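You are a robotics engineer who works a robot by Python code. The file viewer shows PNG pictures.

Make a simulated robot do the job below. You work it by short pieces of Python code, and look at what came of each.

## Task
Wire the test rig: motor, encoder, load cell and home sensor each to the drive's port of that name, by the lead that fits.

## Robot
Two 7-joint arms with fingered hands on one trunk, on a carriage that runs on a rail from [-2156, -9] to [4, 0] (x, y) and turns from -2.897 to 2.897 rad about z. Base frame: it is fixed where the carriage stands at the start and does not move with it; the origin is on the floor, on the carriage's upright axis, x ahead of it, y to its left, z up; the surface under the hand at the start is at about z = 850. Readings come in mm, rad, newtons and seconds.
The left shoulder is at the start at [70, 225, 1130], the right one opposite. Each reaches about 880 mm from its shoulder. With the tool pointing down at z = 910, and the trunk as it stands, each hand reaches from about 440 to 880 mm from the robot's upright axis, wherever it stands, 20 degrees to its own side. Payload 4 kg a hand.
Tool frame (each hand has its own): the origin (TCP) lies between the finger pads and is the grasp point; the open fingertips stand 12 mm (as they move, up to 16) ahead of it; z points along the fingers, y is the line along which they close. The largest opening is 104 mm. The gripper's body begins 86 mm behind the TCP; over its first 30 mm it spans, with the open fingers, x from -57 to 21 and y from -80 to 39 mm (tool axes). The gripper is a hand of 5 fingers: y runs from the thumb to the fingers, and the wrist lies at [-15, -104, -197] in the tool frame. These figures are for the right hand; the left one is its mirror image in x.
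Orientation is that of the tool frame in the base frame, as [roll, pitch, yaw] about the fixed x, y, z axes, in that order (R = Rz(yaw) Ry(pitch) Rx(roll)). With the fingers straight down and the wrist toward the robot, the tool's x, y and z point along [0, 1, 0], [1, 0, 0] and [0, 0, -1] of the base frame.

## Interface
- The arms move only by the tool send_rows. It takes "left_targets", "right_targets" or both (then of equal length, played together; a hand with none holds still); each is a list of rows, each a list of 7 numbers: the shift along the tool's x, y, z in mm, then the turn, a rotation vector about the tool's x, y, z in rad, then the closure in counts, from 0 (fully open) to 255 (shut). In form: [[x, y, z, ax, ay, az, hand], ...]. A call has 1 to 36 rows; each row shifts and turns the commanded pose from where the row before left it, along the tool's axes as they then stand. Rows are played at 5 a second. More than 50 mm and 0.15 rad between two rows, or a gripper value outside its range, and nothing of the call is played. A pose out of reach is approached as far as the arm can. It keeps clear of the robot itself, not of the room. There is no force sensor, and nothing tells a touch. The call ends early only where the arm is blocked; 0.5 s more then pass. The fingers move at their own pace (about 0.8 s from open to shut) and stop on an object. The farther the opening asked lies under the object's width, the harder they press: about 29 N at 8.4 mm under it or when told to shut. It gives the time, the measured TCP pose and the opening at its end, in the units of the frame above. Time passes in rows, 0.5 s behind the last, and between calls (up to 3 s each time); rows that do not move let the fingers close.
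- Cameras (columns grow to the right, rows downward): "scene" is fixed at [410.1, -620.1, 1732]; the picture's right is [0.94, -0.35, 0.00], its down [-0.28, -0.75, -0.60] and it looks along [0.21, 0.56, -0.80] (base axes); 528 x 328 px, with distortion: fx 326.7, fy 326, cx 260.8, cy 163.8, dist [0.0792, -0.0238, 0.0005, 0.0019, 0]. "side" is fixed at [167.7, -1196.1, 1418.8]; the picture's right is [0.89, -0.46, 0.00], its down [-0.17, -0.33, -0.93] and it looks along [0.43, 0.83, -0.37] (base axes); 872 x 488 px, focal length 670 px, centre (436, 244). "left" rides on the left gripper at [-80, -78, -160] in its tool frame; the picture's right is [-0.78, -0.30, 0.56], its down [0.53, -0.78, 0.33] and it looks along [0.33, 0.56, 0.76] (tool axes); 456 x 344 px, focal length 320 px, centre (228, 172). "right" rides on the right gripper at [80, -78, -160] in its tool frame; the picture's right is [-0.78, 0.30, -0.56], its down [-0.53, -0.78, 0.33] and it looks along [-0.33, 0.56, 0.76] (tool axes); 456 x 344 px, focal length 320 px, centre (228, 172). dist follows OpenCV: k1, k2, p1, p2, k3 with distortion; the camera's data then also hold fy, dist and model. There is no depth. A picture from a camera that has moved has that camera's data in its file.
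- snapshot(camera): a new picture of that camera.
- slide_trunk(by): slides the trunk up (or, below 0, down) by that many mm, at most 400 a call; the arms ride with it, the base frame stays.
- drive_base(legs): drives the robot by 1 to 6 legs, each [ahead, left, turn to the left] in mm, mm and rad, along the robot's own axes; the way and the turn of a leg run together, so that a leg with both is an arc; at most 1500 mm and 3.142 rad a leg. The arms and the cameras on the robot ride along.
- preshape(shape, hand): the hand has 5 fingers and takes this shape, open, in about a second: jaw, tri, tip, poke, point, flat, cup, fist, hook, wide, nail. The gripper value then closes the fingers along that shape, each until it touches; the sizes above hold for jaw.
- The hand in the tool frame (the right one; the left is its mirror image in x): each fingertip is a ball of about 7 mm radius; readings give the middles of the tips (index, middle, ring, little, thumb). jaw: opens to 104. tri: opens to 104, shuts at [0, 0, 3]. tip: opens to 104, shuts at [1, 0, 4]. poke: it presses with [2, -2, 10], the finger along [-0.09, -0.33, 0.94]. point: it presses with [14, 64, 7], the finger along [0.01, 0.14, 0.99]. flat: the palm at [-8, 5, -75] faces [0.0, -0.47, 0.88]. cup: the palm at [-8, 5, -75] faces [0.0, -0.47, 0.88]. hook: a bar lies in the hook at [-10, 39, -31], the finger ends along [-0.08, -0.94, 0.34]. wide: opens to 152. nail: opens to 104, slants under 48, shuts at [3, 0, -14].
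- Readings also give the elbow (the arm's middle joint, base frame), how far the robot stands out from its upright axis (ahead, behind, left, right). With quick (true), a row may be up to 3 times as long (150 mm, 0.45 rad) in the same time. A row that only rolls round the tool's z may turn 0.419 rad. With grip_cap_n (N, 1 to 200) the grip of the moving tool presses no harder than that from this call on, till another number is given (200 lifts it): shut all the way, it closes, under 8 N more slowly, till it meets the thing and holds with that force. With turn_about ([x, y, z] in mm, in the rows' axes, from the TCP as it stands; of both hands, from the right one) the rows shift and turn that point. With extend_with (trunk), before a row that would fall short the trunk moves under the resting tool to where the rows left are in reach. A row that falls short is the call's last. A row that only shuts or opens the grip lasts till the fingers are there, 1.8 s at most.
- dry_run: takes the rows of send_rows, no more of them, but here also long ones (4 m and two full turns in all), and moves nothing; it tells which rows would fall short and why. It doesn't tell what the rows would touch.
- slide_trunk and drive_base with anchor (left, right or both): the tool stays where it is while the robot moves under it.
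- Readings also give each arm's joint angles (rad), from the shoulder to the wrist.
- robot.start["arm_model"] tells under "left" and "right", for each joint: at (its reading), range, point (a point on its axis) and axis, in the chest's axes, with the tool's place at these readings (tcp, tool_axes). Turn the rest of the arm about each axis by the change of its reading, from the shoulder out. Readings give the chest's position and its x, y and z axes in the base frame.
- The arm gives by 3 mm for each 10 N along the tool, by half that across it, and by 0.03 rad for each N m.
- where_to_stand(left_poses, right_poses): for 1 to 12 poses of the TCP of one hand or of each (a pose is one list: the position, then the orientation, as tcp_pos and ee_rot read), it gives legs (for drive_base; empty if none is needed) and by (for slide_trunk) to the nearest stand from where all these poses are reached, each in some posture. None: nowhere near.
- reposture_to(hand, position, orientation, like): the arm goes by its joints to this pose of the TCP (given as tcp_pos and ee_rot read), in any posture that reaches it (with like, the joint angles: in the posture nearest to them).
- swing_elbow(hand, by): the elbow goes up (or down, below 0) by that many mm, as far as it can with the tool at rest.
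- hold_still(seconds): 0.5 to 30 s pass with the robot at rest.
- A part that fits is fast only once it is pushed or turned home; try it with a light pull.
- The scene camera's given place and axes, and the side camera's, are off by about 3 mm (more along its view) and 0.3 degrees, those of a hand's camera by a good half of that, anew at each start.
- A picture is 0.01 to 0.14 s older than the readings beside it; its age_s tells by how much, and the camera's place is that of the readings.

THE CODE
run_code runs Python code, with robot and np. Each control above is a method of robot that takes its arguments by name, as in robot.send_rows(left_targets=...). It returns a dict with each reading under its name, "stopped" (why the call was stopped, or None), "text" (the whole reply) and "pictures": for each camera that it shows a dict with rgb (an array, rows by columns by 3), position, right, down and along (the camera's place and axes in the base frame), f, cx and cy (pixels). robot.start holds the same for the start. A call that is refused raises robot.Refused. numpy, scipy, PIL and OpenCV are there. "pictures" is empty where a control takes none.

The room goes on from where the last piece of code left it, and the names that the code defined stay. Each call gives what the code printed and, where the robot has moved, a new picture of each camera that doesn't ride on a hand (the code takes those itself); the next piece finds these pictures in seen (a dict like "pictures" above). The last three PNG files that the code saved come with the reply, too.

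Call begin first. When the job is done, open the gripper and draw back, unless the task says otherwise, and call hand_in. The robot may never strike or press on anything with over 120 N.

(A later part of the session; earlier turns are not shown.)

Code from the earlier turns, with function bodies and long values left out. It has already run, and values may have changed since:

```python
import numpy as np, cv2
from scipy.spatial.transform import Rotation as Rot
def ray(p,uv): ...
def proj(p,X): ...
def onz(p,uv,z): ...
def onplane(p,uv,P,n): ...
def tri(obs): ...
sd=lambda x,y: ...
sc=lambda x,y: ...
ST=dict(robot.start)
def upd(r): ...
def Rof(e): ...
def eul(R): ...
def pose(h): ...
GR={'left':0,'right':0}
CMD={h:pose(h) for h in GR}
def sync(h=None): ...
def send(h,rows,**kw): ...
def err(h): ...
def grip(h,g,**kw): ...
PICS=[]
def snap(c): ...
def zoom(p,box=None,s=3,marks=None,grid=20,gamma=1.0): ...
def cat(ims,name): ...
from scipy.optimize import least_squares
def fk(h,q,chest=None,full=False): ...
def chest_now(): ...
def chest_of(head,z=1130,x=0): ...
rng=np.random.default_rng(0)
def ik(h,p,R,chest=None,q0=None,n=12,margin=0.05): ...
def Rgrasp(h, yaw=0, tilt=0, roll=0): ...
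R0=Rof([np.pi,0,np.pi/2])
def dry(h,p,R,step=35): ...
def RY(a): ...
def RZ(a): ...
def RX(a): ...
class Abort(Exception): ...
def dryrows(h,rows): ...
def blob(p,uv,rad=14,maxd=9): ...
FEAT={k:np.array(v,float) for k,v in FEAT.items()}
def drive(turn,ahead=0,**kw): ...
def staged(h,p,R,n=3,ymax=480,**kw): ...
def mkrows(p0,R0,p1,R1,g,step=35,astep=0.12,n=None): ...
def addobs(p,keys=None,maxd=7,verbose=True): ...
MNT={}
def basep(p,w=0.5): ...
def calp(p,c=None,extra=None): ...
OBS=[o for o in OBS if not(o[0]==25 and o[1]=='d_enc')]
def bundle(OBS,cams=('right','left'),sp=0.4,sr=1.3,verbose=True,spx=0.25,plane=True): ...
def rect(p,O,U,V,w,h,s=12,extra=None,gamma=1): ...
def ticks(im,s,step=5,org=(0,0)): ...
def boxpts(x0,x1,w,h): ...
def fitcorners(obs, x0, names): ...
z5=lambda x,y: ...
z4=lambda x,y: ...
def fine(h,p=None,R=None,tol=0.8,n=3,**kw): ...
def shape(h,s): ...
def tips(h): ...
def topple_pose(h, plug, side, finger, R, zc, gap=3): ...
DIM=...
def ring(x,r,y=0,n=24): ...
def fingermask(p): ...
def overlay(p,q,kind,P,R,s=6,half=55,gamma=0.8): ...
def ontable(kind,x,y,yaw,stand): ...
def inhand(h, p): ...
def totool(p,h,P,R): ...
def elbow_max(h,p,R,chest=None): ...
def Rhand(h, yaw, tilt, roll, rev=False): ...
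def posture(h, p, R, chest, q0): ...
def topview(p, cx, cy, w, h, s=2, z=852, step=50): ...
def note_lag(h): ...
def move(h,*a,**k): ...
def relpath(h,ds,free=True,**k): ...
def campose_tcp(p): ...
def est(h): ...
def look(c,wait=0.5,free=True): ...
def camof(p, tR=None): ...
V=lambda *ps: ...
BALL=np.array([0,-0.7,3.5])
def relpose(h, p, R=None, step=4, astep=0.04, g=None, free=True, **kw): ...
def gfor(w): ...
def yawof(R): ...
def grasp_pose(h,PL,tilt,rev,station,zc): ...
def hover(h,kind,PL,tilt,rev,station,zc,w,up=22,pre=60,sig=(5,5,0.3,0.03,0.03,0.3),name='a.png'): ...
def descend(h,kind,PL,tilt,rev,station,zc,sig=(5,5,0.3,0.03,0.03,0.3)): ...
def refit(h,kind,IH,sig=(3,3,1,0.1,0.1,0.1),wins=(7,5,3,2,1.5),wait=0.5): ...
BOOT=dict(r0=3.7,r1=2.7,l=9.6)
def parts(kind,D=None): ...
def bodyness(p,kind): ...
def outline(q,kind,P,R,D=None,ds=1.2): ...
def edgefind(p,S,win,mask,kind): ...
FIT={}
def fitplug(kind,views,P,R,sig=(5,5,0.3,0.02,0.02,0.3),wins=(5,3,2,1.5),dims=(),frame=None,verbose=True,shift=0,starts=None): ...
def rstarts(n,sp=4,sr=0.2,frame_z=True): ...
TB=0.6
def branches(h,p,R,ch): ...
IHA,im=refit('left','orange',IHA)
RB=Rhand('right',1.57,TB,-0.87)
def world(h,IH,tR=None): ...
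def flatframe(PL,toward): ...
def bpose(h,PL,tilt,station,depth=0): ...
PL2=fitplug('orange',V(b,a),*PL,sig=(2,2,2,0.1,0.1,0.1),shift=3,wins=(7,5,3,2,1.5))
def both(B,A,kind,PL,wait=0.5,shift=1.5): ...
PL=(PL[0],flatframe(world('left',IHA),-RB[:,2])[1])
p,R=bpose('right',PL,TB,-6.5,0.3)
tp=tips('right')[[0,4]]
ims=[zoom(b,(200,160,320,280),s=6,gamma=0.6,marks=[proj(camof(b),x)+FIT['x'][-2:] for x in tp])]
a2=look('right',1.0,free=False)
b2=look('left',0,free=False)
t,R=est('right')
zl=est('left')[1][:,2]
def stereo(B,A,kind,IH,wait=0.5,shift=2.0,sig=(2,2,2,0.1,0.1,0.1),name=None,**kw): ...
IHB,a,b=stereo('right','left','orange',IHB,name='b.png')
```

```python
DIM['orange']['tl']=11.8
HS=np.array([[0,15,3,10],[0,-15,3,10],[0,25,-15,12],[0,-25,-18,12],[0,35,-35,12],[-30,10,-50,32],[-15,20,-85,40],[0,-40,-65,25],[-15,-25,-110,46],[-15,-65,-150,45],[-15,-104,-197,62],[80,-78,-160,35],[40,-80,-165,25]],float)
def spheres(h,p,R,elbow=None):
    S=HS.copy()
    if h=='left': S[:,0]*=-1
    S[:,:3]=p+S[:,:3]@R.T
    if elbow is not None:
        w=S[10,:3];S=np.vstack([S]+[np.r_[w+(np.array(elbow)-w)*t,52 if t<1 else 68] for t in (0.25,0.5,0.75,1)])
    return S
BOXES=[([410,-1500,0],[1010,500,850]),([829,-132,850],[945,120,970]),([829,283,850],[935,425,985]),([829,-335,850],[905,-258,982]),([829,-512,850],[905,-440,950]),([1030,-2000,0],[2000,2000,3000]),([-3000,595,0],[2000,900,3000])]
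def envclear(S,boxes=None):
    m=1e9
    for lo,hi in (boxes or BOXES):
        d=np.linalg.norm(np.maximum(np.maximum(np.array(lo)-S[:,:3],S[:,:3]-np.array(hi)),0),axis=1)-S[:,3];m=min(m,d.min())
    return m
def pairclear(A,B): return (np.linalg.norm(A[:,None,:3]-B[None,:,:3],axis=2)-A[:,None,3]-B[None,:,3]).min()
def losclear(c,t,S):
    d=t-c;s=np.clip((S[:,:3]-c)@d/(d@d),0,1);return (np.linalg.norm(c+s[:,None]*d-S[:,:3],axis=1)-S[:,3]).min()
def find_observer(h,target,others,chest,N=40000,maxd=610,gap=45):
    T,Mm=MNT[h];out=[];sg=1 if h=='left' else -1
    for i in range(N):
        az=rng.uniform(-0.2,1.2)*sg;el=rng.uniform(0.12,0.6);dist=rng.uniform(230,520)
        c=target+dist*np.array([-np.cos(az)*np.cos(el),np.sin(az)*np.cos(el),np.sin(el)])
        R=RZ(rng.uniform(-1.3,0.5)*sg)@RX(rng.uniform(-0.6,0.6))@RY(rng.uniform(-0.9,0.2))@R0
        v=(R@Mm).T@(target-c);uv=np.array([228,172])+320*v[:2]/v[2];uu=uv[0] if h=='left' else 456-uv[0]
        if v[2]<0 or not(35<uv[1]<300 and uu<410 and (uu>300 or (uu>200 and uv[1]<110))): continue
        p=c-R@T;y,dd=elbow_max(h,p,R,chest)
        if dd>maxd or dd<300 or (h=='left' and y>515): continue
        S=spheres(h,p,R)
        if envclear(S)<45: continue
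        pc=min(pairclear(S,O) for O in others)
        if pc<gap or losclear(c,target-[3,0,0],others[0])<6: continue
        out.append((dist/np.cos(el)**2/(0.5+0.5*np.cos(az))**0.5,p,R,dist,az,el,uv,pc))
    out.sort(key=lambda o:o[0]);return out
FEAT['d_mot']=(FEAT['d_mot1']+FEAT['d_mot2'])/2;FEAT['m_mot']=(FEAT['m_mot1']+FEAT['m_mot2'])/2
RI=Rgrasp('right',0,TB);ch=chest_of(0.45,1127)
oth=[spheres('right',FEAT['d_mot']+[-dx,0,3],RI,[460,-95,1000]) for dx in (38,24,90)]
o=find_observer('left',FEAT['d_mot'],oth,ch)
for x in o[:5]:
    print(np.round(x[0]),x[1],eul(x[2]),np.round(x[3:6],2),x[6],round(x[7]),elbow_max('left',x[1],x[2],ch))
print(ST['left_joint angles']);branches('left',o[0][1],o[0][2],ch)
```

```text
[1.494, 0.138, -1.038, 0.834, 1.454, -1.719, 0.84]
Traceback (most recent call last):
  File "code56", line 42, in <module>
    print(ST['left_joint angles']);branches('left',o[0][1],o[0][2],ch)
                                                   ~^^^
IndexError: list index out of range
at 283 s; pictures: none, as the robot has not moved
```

```python
from scipy.optimize import minimize
def find_observer(h,target,others,chest,n=12,maxd=610,gap=40,env=35):
    T,Mm=MNT[h];out=[];sg=1 if h=='left' else -1
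    def ev(x):
        p=x[:3]*100;R=RZ(x[3])@RX(x[4])@RY(x[5])@R0;c=p+R@T
        v=(R@Mm).T@(target-c);uv=np.array([228,172])+320*v[:2]/max(v[2],30);uu=uv[0] if h=='left' else 456-uv[0]
        d=c-target;dist=np.linalg.norm(d);el=np.arcsin(d[2]/dist);az=np.arctan2(d[1]*sg,-d[0])
        y,dd=elbow_max(h,p,R,chest);S=spheres(h,p,R);pc=min(pairclear(S,O) for O in others);lo=min(losclear(c,target-[4,0,0],O) for O in others[:2])
        free=max(uu-300,min(uu-200,110-uv[1]))
        pen=[40-uv[1],uv[1]-300,uu-410,-free,dd-maxd,320-dd,(y-510) if h=='left' else 0,env-envclear(S),gap-pc,(5-lo)*4,(az-1.15)*200,(abs(x[4])-0.7)*200,(-x[5]-1.0)*200]
        pen=np.maximum(pen,0)
        return dist/np.cos(el)**2+5*pen.sum()+0.05*(pen**2).sum(),p,R,dist,az,el,uv,pc,pen
    for i in range(n):
        x0=np.r_[(target+[-rng.uniform(100,300),sg*rng.uniform(100,300),rng.uniform(40,120)])/100,-sg*rng.uniform(0,1.0),rng.uniform(-.4,.4),rng.uniform(-0.7,0)]
        s=minimize(lambda x:ev(x)[0],x0,method='Nelder-Mead',options=dict(maxfev=900,initial_simplex=x0+np.vstack([np.zeros(6),np.eye(6)*0.25])))
        out.append(ev(s.x))
    out.sort(key=lambda o:o[0]);return out
o=find_observer('left',FEAT['d_mot'],oth,ch)
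for x in o[:6]:
    print(np.round(x[0]),x[1],eul(x[2]),np.round(x[3:6],2),x[6],round(x[7]),np.round(elbow_max('left',x[1],x[2],ch)),x[8].round())
branches('left',o[0][1],o[0][2],ch)
```

```text
592.0 [597.46 215.54 906.6 ] [2.47 0.15 1.56] [425.68   0.31   0.25] [409.97  61.75] 40 [482. 449.] [ 0.  0.  0.  0.  0.  0.  0.  0.  0. 23.  0.  0.  0.]
638.0 [732.66 232.13 910.28] [2.42 0.   1.14] [356.52   0.63   0.25] [393.43  78.15] 40 [412. 609.] [ 0.  0.  0.  0.  0.  0.  0.  0.  0. 37.  0.  0.  0.]
652.0 [660.27 231.24 907.66] [ 2.36 -0.04  1.27] [402.88   0.47   0.19] [379.26  77.44] 41 [471. 524.] [ 0.  0.  0.  0.  0.  0.  0.  0.  0. 35.  0.  0.  0.]
659.0 [572.18 248.32 974.38] [ 2.37 -0.38  1.44] [473.32   0.33   0.24] [410.    40.04] 40 [510. 405.] [ 0.  0.  0.  0.  0.  0.  0.  0.  0. 25.  0.  0.  0.]
662.0 [718.94 210.35 906.92] [2.29 0.45 1.15] [368.32   0.63   0.26] [389.27 162.43] 46 [414. 607.] [ 0.  0.  0.  0.  0.  0.  0.  0.  0. 39.  0.  0.  0.]
667.0 [746.35 265.31 969.57] [ 2.36 -0.49  1.03] [380.64   0.72   0.25] [408.89  40.  ] 40 [423. 610.] [ 0.  0.  0.  0.  0.  0.  0.  0.  0. 38.  0.  0.  0.]
    -1 (0.72, array([ 0.78,  0.32, -0.99,  1.77,  0.01, -0.82,  0.96]), array([139.12, 419.27, 901.14]))
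    -1 (0.74, array([ 0.84,  0.36, -1.08,  1.77,  0.  , -0.82,  1.07]), array([143.96, 433.7 , 917.89]))
    -1 (0.74, array([ 1.03,  0.43, -1.31,  1.77, -0.03, -0.83,  1.33]), array([158.48, 463.16, 966.9 ]))
at 283 s; pictures: none, as the robot has not moved
```

```python
pO,RO=o[1][1],o[1][2]
move('left',[670,150,1040])
move('left',[730,215,1020],RO)
move('right',[630,20,965],Rhand('right',1.2,TB,-0.55),step=20,astep=0.08)
drive(0.33,anchor='both')
move('right',[690,20,935],Rhand('right',0.5,TB,-0.2),step=20,astep=0.08)
move('right',[745,25,905],RI,step=15,astep=0.08)
print(ST['right_joint angles'],ST['left_joint angles'])
IHB,im=refit('right','orange',IHB,sig=(2,2,1,0.1,0.1,0.1));a=PICS[-1]
cat([zoom(a,s=2),im],'a.png')
```

```text
Traceback (most recent call last):
  File "code58", line 3, in <module>
    move('left',[670,150,1040])
    ~~~~^^^^^^^^^^^^^^^^^^^^^^^
  File "code41", line 7, in move
    r=_move2(h,*a,**k);LAG[h]=[];note_lag(h);return r
  File "code31", line 12, in move
    return _move(h,p,R,d=d,**kw)
  File "code11", line 21, in move
    if 'every row is in reach' not in t: raise Abort('dry run: '+t)
                                         ^^^^^^^^^^^^^^^^^^^^^^^^^^
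Abort: dry run: left hand would fall short: row 3 (row 3: joint 4 at its end (1 is at the shoulder); short by 5.0 mm and 0.0 rad; the last pose is in reach with the trunk moved by 50.0 mm; with extend_with the robot looks for a place from which the rows are in reach)
left fingertips at the last pose, as now bent (base frame): [[683.0, 149.0, 1023.0], [691.0, 178.0, 1073.0], [689.0, 195.0, 1075.0], [689.0, 208.0, 1077.0], [650.0, 149.0, 1052.0]]
at 283 s; pictures: scene, side
```

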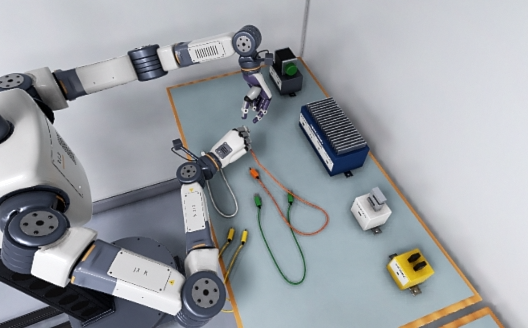

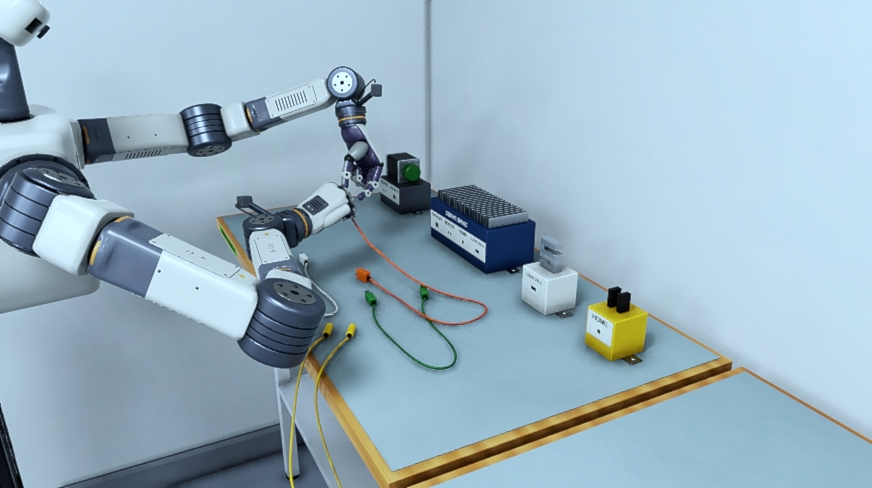

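```python
OTHER={'left':'right','right':'left'}
def pathclear(h,p1,R1):
    p0,Ra=pose(h);rv=Rot.from_matrix(Ra.T@R1).as_rotvec();O=spheres(OTHER[h],*pose(OTHER[h]),ST[OTHER[h]+'_elbow']);e=[];c=[]
    for t in np.linspace(0,1,15):
        S=spheres(h,p0+(p1-p0)*t,Ra@Rot.from_rotvec(rv*t).as_matrix());e.append(envclear(S));c.append(pairclear(S,O))
    return np.array(e),np.array(c)
def go(h,p=None,R=None,env=10,gap=15,**kw):
    p=CMD[h][0] if p is None else np.array(p,float);R=CMD[h][1] if R is None else R
    e,c=pathclear(h,p,R)
    if e.min()<min(env,e[0]-1) or c.min()<min(gap,c[0]-1): raise Abort('clearance env %s pair %s'%(e.round(),c.round()))
    return move(h,p,R,**kw)
go('left',[630,170,1030],Rhand('left',1.5,0.43,0.4,True))
go('left',[730,235,1010],RO)
go('right',[630,20,965],Rhand('right',1.2,TB,-0.55),step=20,astep=0.08)
drive(0.33,anchor='both')
go('right',[690,10,935],Rhand('right',0.5,TB,-0.2),step=20,astep=0.08)
go('right',[745,25,905],RI,step=15,astep=0.08)
print(ST['right_joint angles'],ST['left_joint angles'])
IHB,im=refit('right','orange',IHB,sig=(2,2,1,0.1,0.1,0.1));a=PICS[-1]
cat([zoom(a,s=2),im],'a.png')
```

```text
left at [ 628.6  169.6 1029.3] err [-1.4 -0.4 -0.7] [7 0 4] w 28.7 elb [342.4, 396.1, 1099.1]
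left at [ 732.3  235.5 1008.8] err [ 2.3  0.5 -1.2] [ 1  4 -3] w 28.7 elb [268.2, 466.8, 1016.1]
right at [629.4  19.  966.5] err [-0.6 -1.   1.5] [2 2 1] w 16.2 elb [378.7, -348.7, 996.7]
base [-1.0, -1.0, 0.442] chest [-0.5, -0.3, 1126.2] L [729.2, 238.1, 1010.5] [239.1, 410.3, 1029.3] R [629.6, 22.7, 965.4] [429.2, -353.1, 1024.6]
right at [690.5   8.8 934.4] err [ 0.5 -1.2 -0.6] [-1 -1 -1] w 16.3 elb [475.2, -248.2, 1029.4]
right at [745.3  26.2 905.7] err [0.3 1.2 0.7] [2 1 5] w 16.3 elb [492.0, -159.8, 1054.4]
[1.311, 0.452, -1.335, 1.257, 0.534, -2.012, 2.786] [1.25, 0.187, -1.058, 1.058, 1.381, -0.435, -0.309]
orange P [ 4.62 -0.33  8.4 ] rpy [-3.08 -0.56 -0.06] d [-0.82  0.46  1.55  0.03  0.05 -0.03] sd [0.23 0.24 0.53 0.02 0.02 0.01] n [165] score 135 {}
at 297 s; pictures: scene, side, a.png
```

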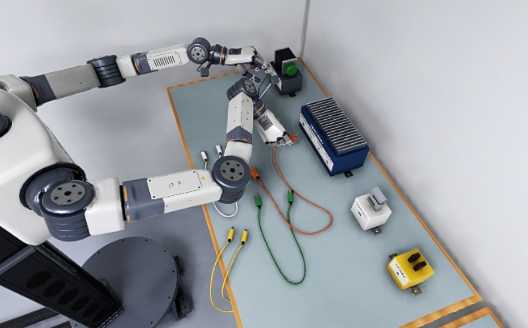

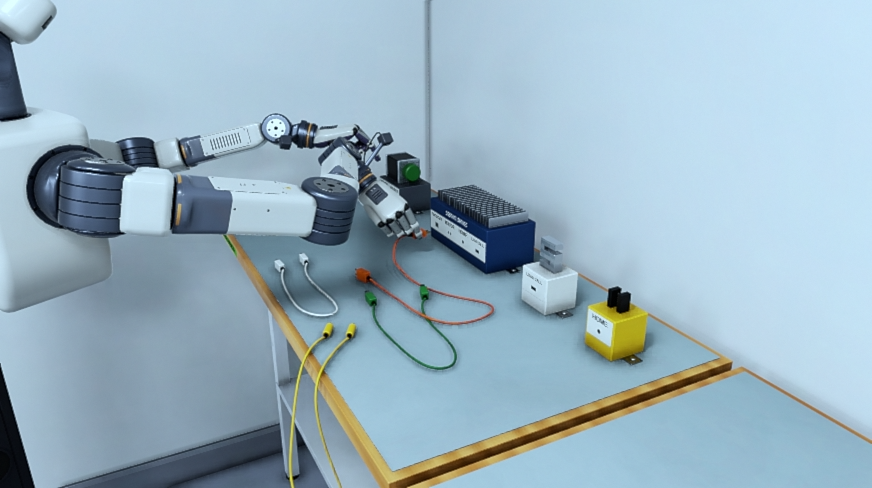

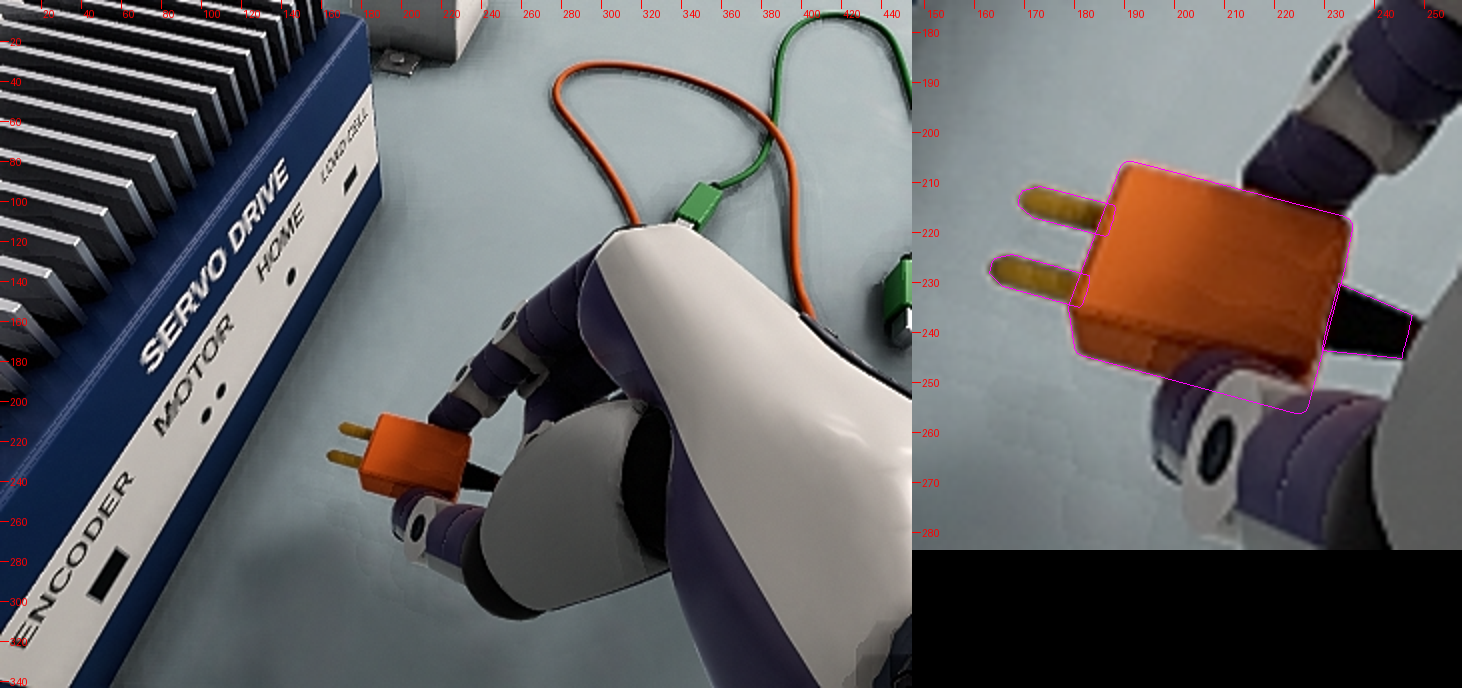

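```python
a=look('right');A1=a
def portobs(p,keys):
    q=camof(p);out={}
    for k in keys:
        uv=proj(q,FEAT[k]);c=blob(p,uv,rad=22,maxd=6)
        if c is not None: out[k]=c;print(p['id'],k,c,c-uv)
    return out
DK=['d_enc','d_mot1','d_mot2','d_home','d_lc']
for k,c in portobs(a,DK).items(): OBS.append((a['id'],k,c))
def plug_target(h,IH,port,kind,gap,dy=0,dz=0,rot=None):
    # tool pose that puts the plug's tip 'gap' before the port
    D=DIM[kind];Rp=np.eye(3) if rot is None else rot
    R=Rp@IH[1].T;tip=IH[0]+IH[1][:,0]*(D['L']/2+D['tl'])
    return np.array(port)+[-gap,dy,dz]-R@tip,R
p,R=plug_target('right',IHB,FEAT['d_mot'],'orange',22);print(p,Rot.from_matrix(R@RI.T).as_rotvec())
go('right',p,RI,step=8,env=-50)
print(ST['right_joint angles'])
go('left',pO+[-10,8,8],RO,step=20)
IHB,a,b=stereo('right','left','orange',IHB,name='b.png',shift=1.5)
for x in (a,b):
    for k,c in portobs(x,DK).items(): pass
cat([zoom(a,s=2),zoom(b,s=2)],'a.png')
```

```text
101 d_enc [ 53.72 287.36] [ 0.44 -1.23]
101 d_mot1 [102.71 207.34] [ 0.12 -2.  ]
101 d_mot2 [110.12 195.16] [ 0.11 -1.97]
101 d_home [145.17 137.88] [ 0.14 -1.76]
101 d_lc [174.71  89.49] [ 0.05 -1.38]
[771.96  25.01 894.48] [-0.03  0.04 -0.05]
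right at [770.7  26.8 894.6] err [-1.26  1.79  0.12] [ 0  4 -5] w 16.3 elb [490.9, -146.5, 1056.8]
[1.333, 0.415, -1.37, 1.119, 0.543, -1.925, 2.754]
left at [721.8 240.2 915.7] err [-0.86  0.07 -2.58] [-1  2  3] w 28.7 elb [223.3, 400.3, 976.0]
orange P [4.41 0.06 9.39] rpy [-3.1  -0.57 -0.04] d [-0.21  0.39  0.98 -0.02 -0.01  0.01 -0.34  0.34] sd [0.22 0.24 0.53 0.01 0.01 0.01] n [165, 50] score 167 {}
102 d_enc [ 85.68 298.65] [ 0.07 -0.26]
102 d_mot1 [132.29 211.62] [-0.26 -1.16]
102 d_mot2 [139.3  198.53] [-0.21 -1.14]
102 d_home [171.86 137.53] [-0.17 -1.02]
102 d_lc [199.12  86.57] [-0.03 -0.88]
103 d_enc [350.45 115.58] [ 0.62 -0.17]
103 d_mot1 [391.07  81.44] [ 0.35 -0.21]
103 d_mot2 [398.51  75.23] [ 0.48 -0.3 ]
103 d_home [437.62  42.31] [ 0.14 -0.12]
at 301 s; pictures: scene, side, b.png, a.png
```

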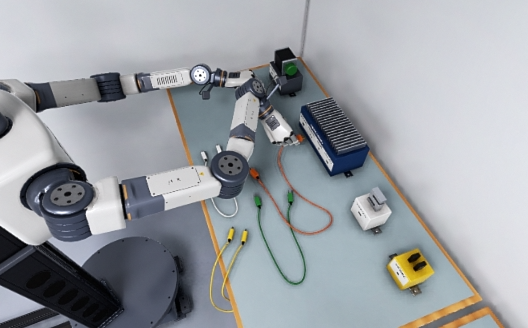

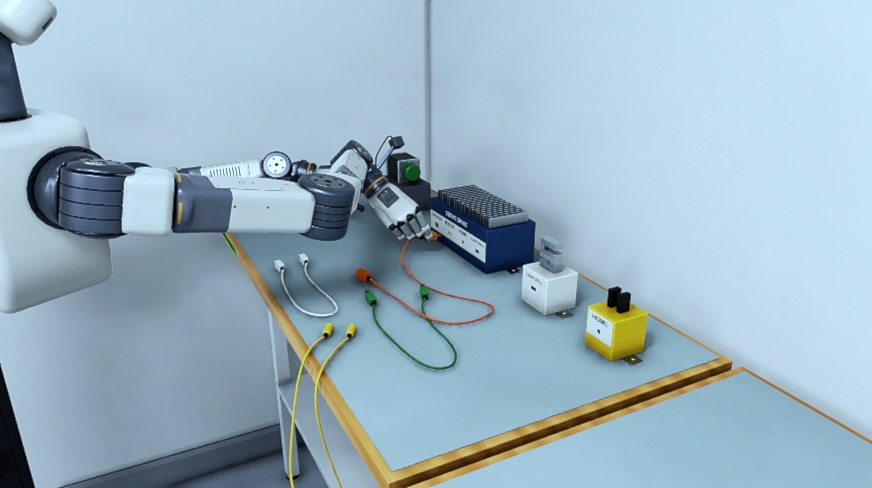

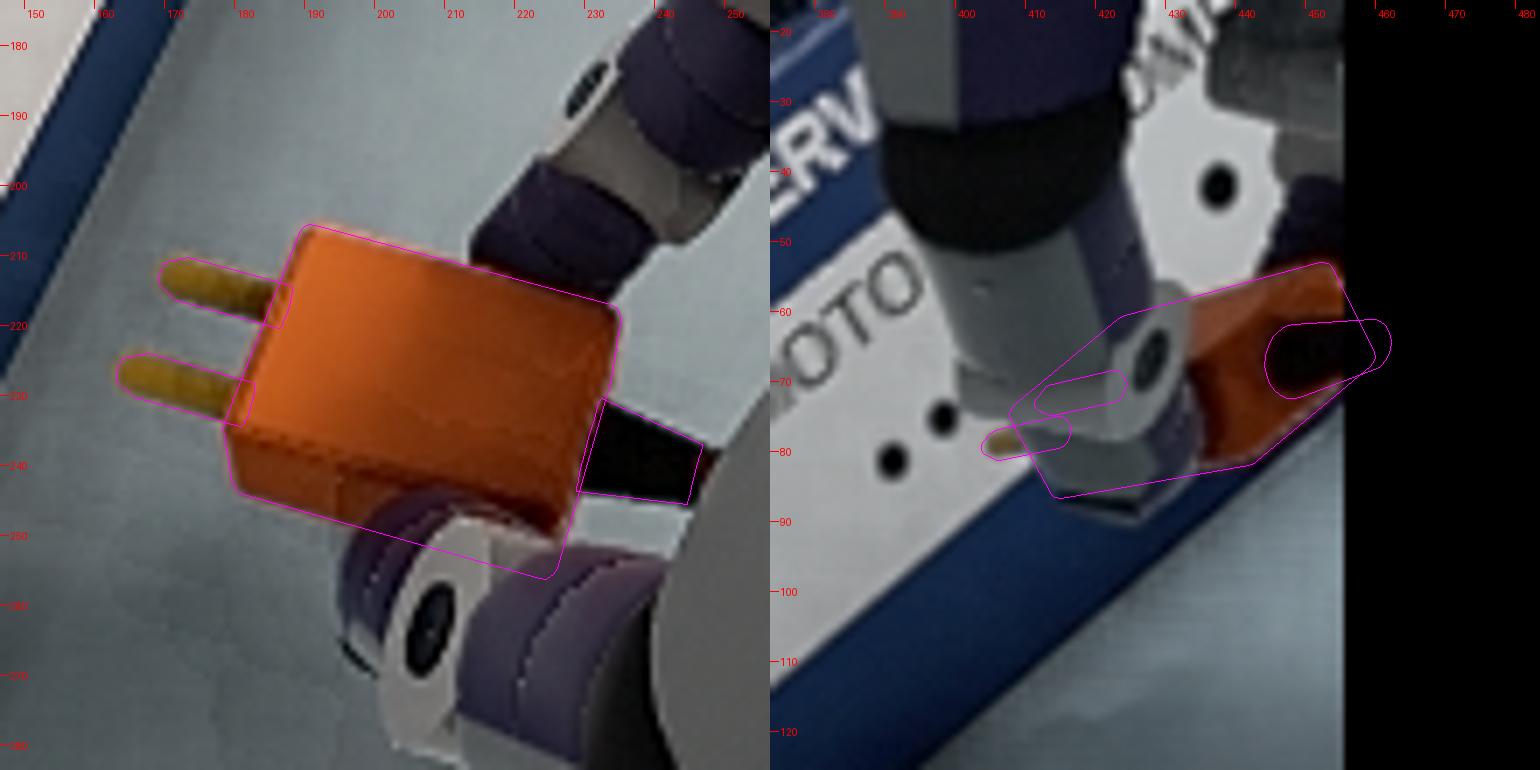

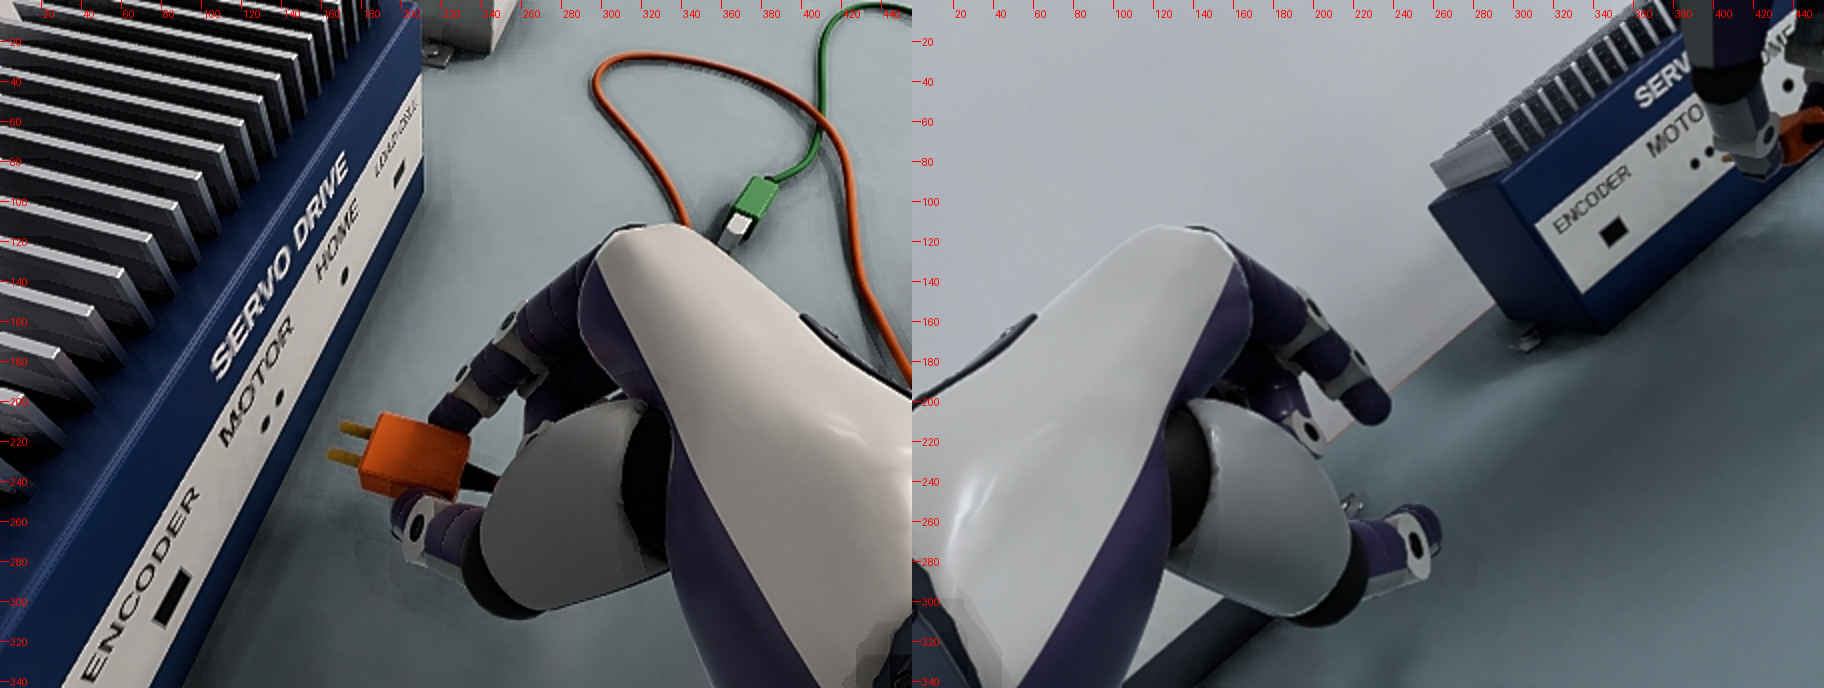

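```python
def pnp(p,keys,sp=1.0,sr=3.0,verbose=False):
    q0=camof(p);ob={}
    for k in keys:
        if (FEAT[k]-q0['position'])@q0['along']<50: continue
        uv=proj(q0,FEAT[k]);c=blob(p,uv,rad=22,maxd=4.5)
        if c is not None: ob[k]=c
    def cam(x):
        q=dict(q0);E=Rot.from_rotvec(x[3:]/1000).as_matrix();q['position']=q0['position']+x[:3]
        for k in('right','down','along'): q[k]=E@q0[k]
        return q
    if not ob: print('no port seen in',p['cam']);return q0
    def f(x): return np.r_[np.concatenate([(proj(cam(x),FEAT[k])-c)/0.2 for k,c in ob.items()]),x[:3]/sp,x[3:]/sr]
    s=least_squares(f,np.zeros(6),loss='soft_l1')
    print(' pnp',p['cam'],list(ob),s.x.round(1),'res',(s.fun[:-6]*0.2).round(1))
    return cam(s.x)
def fitplug(kind,views,P,R,sig=(5,5,0.3,0.02,0.02,0.3),wins=(5,3,2,1.5),dims=(),frame=None,verbose=True,shift=0,starts=None,dil=0.4):
    P0=np.array(P,float);D0=dict(DIM[kind]);D0.setdefault('r0',BOOT['r0']);D0.setdefault('r1',BOOT['r1']);D0.setdefault('bl',BOOT['l'])
    nd=len(dims);ns=2*(len(views)-1) if shift else 0;nv=3*len(views);o1=6+nd;o2=o1+nv
    Fm=np.eye(3) if frame is None else frame
    def un(x):
        D=dict(D0)
        for i,k in enumerate(dims): D[k]=D0[k]+x[6+i]
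        return P0+Fm@x[:3],Rot.from_rotvec(Fm@x[3:6]).as_matrix()@R,D
    def sh(x,vi): return x[o2+2*(vi-1):o2+2*vi] if (shift and vi>0) else np.zeros(2)
    masks=[fingermask(p) if p['cam'] in GR else None for p,q in views];best=None;nb=3 if kind=='orange' else 2
    for st in (starts or [np.zeros(6)]):
        x=np.r_[st,np.zeros(nd+nv+ns)]
        for win in wins:
            Pc,Rc,D=un(x);Es=[]
            for vi,((p,q),m) in enumerate(zip(views,masks)):
                S=[(k,i,j,t,uv+sh(x,vi),n) for k,i,j,t,uv,n in outline(q,kind,Pc,Rc,D)[0]]
                E_=edgefind(p,S,win,m,kind);off=np.cumsum([0]+[len(a) for a in parts(kind,D)])
                Es.append([np.array(a) for a in zip(*[(off[k]+i,off[k]+j,t,m_,n,w,0 if k==0 else 2 if k==nb else 1) for k,i,j,t,m_,n,w in E_])] if E_ else None)
            def res(x):
                Pc,Rc,D=un(x);X=Pc+np.vstack(parts(kind,D))@Rc.T;r=[]
                for vi,((p,q),E_) in enumerate(zip(views,Es)):
                    if E_ is None: continue
                    i,j,t,m,n,w,c=E_;uv=proj(q,X)+sh(x,vi)
                    r.append((((uv[i]*(1-t[:,None])+uv[j]*t[:,None]-m)*n).sum(1)+x[o1+3*vi+c],w))
                return r
            def f(x):
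                c=win/4
                return np.concatenate([w*np.sign(e)*c*np.sqrt(np.log1p((e/c)**2))/0.8 for e,w in res(x)]+[x[:6]/np.array(sig),x[6:o1]/1.5,x[o1:o2]/dil,x[o2:]/max(shift,1e-3)])
            s=least_squares(f,x,x_scale=np.r_[1,1,1,.05,.05,.05,np.ones(nd+nv+ns)],max_nfev=25);x=s.x
        score=sum((w*np.exp(-0.5*(e/0.5)**2)).sum() for e,w in res(x))-0.5*np.sum((x[:6]/np.array(sig))**2)
        if best is None or score>best[0]: best=(score,x,s,[0 if e is None else len(e[0]) for e in Es])
    score,x,s,n=best;Pc,Rc,D=un(x);sdv=np.sqrt(np.diag(np.linalg.inv(s.jac.T@s.jac)));FIT.update(x=x,sd=sdv,score=score,D=D)
    if verbose: print(kind,'P',Pc,'rpy',eul(Rc).round(3),'d',x[:6].round(2),'dil',x[o1:o2].round(1),'sh',x[o2:].round(1),'sd',sdv[:6].round(2),'n',n,'score',round(score),{k:round(float(D[k]),2) for k in dims})
    return Pc,Rc
def tipof(kind,PL): return PL[0]+PL[1][:,0]*(DIM[kind]['L']/2+DIM[kind]['tl'])
def align(h,kind,IH,port,keys,obs=True,wait=0.5,name='b.png',free=True,sig=(1.5,1.5,1.5,0.05,0.05,0.05)):
    a=look(h,wait,free=free);a.setdefault('est',a['tcp']);vs=[(a,pnp(a,keys))]
    if obs: b=look(OTHER[h],0);vs.append((b,pnp(b,keys,sp=1.5,sr=4)))
    # tool pose as the own camera, tied to the ports, gives it
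    q=vs[0][1];qt=inhand(h,a);Rt=np.stack([q[k] for k in('right','down','along')],1)@np.stack([qt[k] for k in('right','down','along')],1).T;t=q['position']-Rt@qt['position']
    PL=fitplug(kind,vs,t+Rt@IH[0],Rt@IH[1],sig=sig,wins=(4,3,2,1.5),shift=0.2 if obs else 0)
    off=tipof(kind,PL)-FEAT[port];rv=Rot.from_matrix(PL[1]).as_rotvec()
    IH2=(Rt.T@(PL[0]-t),Rt.T@PL[1])
    print('TIP-PORT',off,'plug rot',rv.round(3),'in hand',IH2[0],'ball in plug',IH2[1].T@(BALL-IH2[0]))
    cat([overlay(p,q,kind,*PL,s=7,gamma=0.7) for p,q in vs],name)
    return IH2,off,rv,PL
go('left',pO+[-5,30,8],RZ(-0.22)@RO,step=20)
IHB2,off,rv,PL=align('right','orange',(np.array([5.2,-0.6,7.5]),IHB[1]),'d_mot',DK)
```

```text
left at [728.9 262.  918.9] err [ 1.24 -0.13  0.62] [-1 -2 -6] w 28.7 elb [252.5, 368.9, 1001.7]
 pnp right ['d_enc', 'd_mot1', 'd_mot2', 'd_home', 'd_lc'] [ 0.2  0.3 -1.   0.3  0.2 -1.6] res [-0.2 -0.5  0.1  0.3  0.1  0.2  0.   0.  -0.1 -0.2]
 pnp left ['d_enc', 'd_mot1', 'd_mot2'] [-0.3  1.2  0.2  1.2 -0.2 -1. ] res [-0.2  0.   0.1  0.   0.1 -0. ]
orange P [779.47  27.6  890.  ] rpy [ 0.02 -0.01  0.02] d [ 0.2  -0.15 -0.82  0.    0.01 -0.01] dil [-0.2 -0.2  0.1  0.5 -0.1  0. ] sh [ 0. -0.] sd [0.12 0.14 0.3  0.02 0.01 0.01] n [165, 76] score 186 {}
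TIP-PORT [-22.88   3.47   0.47] plug rot [ 0.02 -0.01  0.02] in hand [ 4.9  -0.45  8.29] ball in plug [-6.72  0.47  1.26]
at 303 s; pictures: scene, side, b.png
```

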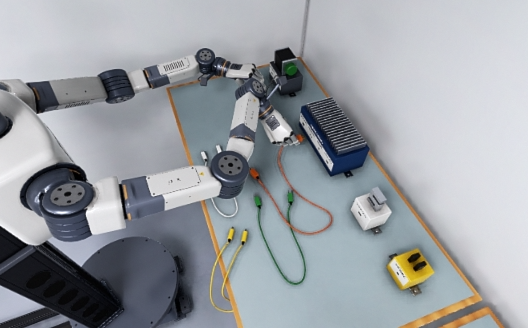

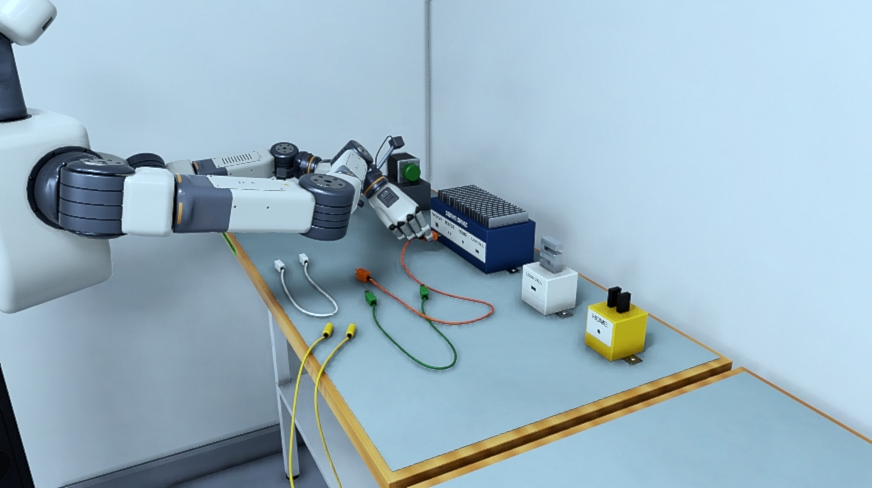

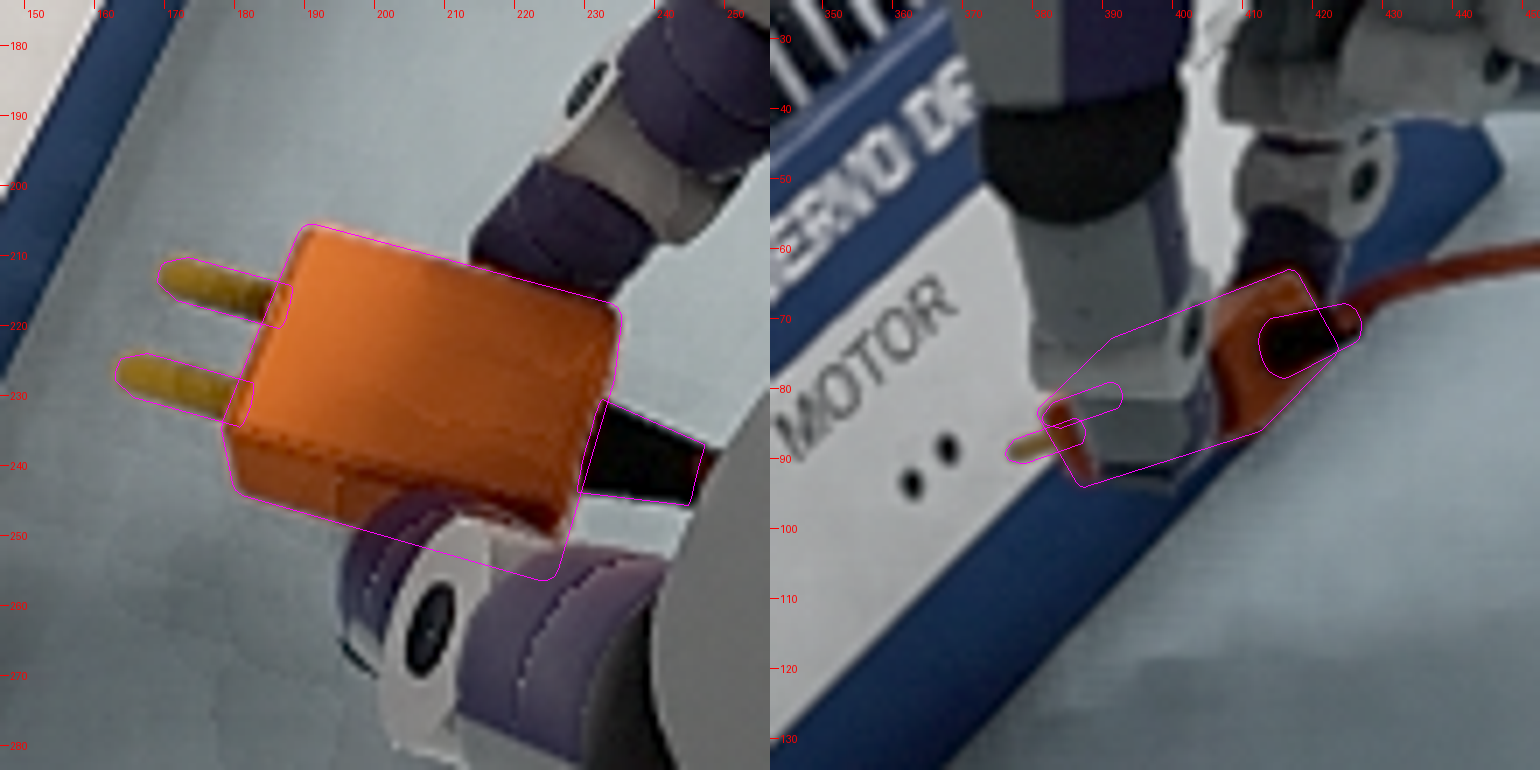

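```python
def nudge(h,kind,PL,d,rv=np.zeros(3),step=2.5,**kw):
    t,R=est(h);E=Rot.from_rotvec(rv).as_matrix();tip=tipof(kind,PL)
    relpose(h,tip+E@(t-tip)+np.array(d,float),E@R,step=step,astep=0.02,**kw)
IHB=IHB2
nudge('right','orange',PL,np.array([-5,0,0])-off,-rv*0.8)
IHB,off,rv,PL=align('right','orange',IHB,'d_mot',DK)
```

```text
right at [790.4  22.3 893.9] dlag [ 1.78 -1.89 -1.08] [ 0 -3  1] w 16.7
 pnp right ['d_enc', 'd_mot1', 'd_mot2', 'd_home', 'd_lc'] [ 0.5 -0.7 -1.3  1.7 -0.4 -2.2] res [-0.4 -0.1  0.2  0.3  0.3 -0.1  0.   0.1 -0.1 -0. ]
 pnp left ['d_enc', 'd_mot1'] [-0.2  0.9  0.1  1.4 -0.1 -0.6] res [-0.2  0.   0.2 -0. ]
orange P [798.25  23.55 889.24] rpy [ 0.   -0.03  0.01] d [ 0.05  0.    0.15 -0.01 -0.02  0.  ] dil [-0.1  0.1  0.1  0.3  0.  -0.1] sh [ 0.1 -0.1] sd [0.12 0.16 0.32 0.02 0.01 0.01] n [165, 64] score 171 {}
TIP-PORT [-4.1  -0.96  0.06] plug rot [ 0.   -0.03  0.01] in hand [ 5.03 -0.45  8.19] ball in plug [-6.75  0.49  1.25]
at 305 s; pictures: scene, side, b.png
```

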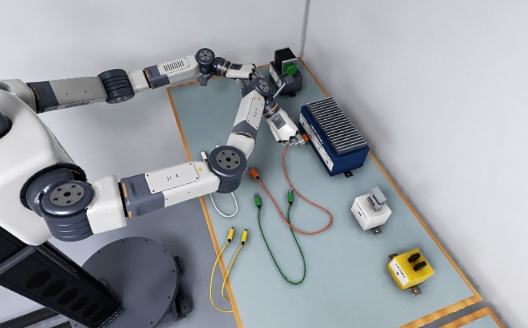

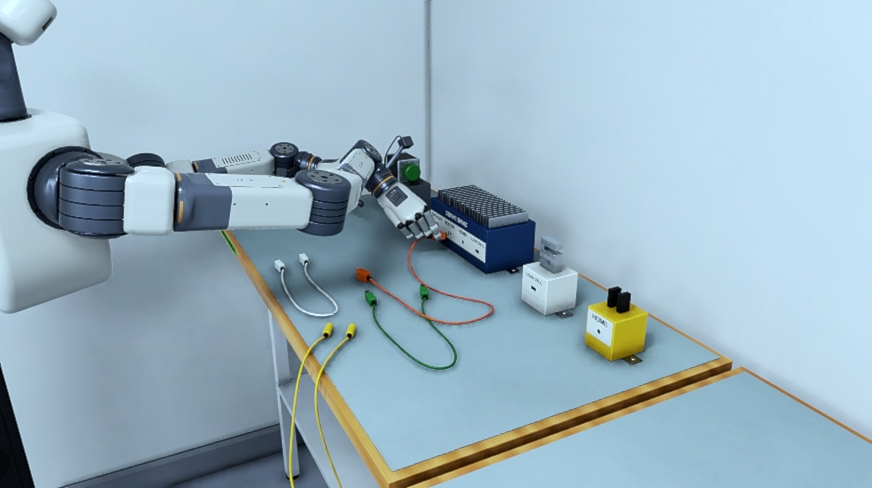

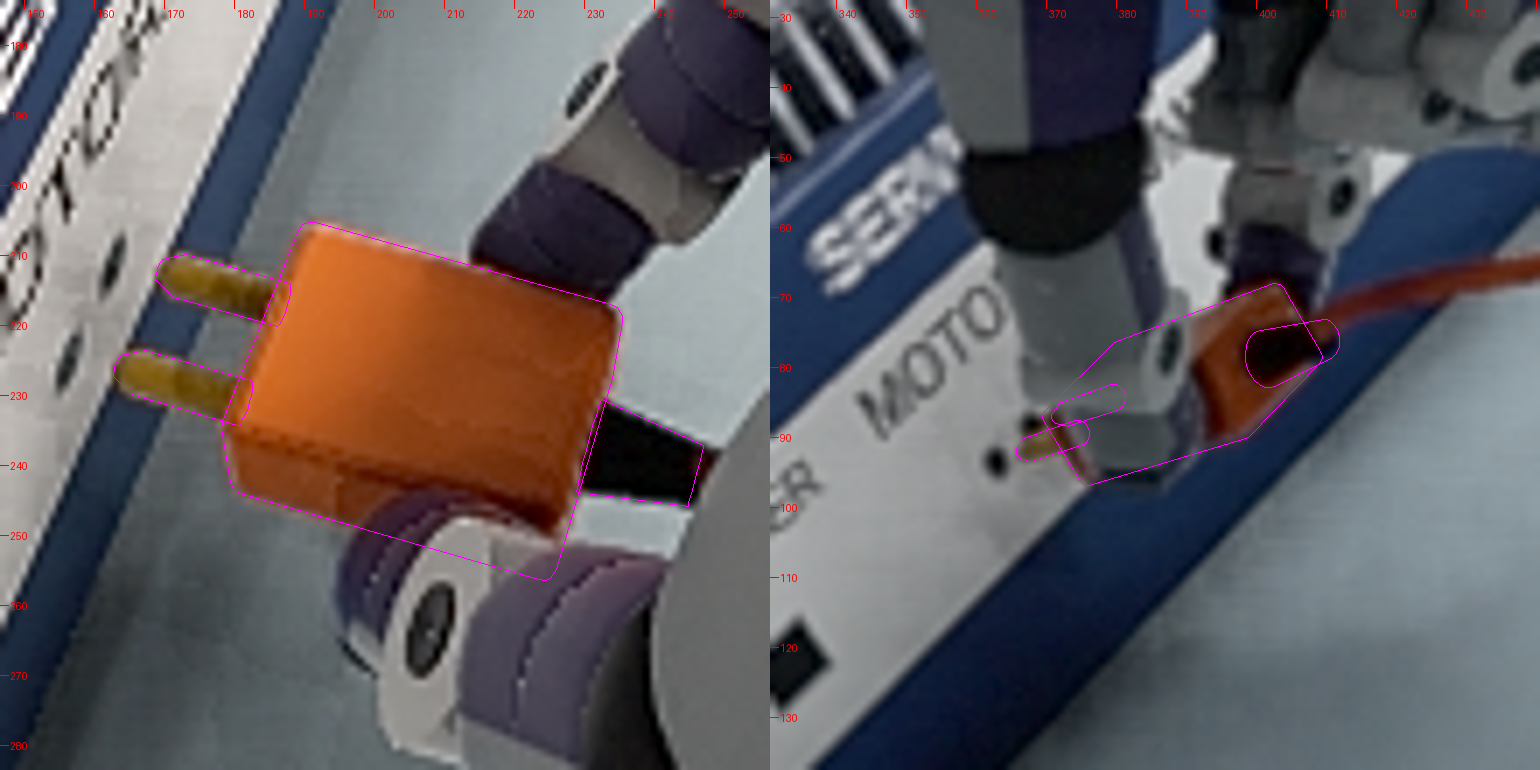

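```python
nudge('right','orange',PL,[1.5,0.8,0],np.array([0,0.015,-0.005]),step=1.5)
IHB,off,rv,PL=align('right','orange',IHB,'d_mot',DK,name='a.png')
nudge('right','orange',PL,[0,-off[1]*0.7,-off[2]*0.7],step=1.5)
nudge('right','orange',PL,[5-off[0],0,0],step=1.0,free=False)
IHB2,off,rv,PL=align('right','orange',IHB,'d_mot',['d_enc','d_home','d_lc'],free=False,sig=(3,1.5,1.5,.05,.1,.05))
```

```text
right at [790.2  22.7 894.9] dlag [-0.46 -2.11 -0.28] [ 2 -8  5] w 16.7
 pnp right ['d_enc', 'd_mot1', 'd_mot2', 'd_home', 'd_lc'] [ 0.4 -0.3 -1.4  0.2 -0.2 -0.8] res [-0.4 -0.2  0.2  0.2  0.2  0.1 -0.   0.1 -0.2 -0.1]
 pnp left ['d_enc'] [ 0.1  0.2 -0.2  0.4  0.2  0.7] res [-0.  0.]
orange P [799.58  24.37 889.71] rpy [-0.01 -0.01  0.01] d [-0.04  0.13  0.27 -0.    0.    0.  ] dil [-0.1  0.1  0.1  0.2 -0.  -0.1] sh [ 0. -0.] sd [0.12 0.16 0.33 0.02 0.02 0.01] n [167, 64] score 175 {}
TIP-PORT [-2.77 -0.17  0.14] plug rot [-0.01 -0.01  0.01] in hand [ 5.14 -0.57  7.94] ball in plug [-6.72  0.36  0.97]
right at [790.1  22.6 894.9] dlag [-0.48 -1.91 -0.02] [ 1 -5  3] w 16.7
right at [798.9  23.9 894.7] dlag [ 0.6  -0.37 -0.22] [ 1 -5  1] w 16.7
 pnp right ['d_enc', 'd_home', 'd_lc'] [-0.7  0.2 -0.2  2.3  1.1 -2.9] res [-0.1 -0.   0.2 -0.  -0.1  0.1]
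 pnp left ['d_enc'] [ 0.1  0.1 -0.   0.1  0.   0.3] res [-0.  0.]
orange P [805.88  24.55 890.39] rpy [ 0.01 -0.01  0.01] d [-0.64 -0.18 -0.19  0.01  0.01  0.  ] dil [ 0.1 -0.3  0.1  0.4  0.   0. ] sh [ 0. -0.] sd [0.13 0.17 0.36 0.03 0.02 0.01] n [165, 61] score 162 {}
TIP-PORT [3.54 0.1  0.79] plug rot [ 0.01 -0.01  0.01] in hand [ 4.5  -0.37  7.75] ball in plug [-6.07  0.57  1.13]
at 310 s; pictures: scene, side, a.png, b.png
```

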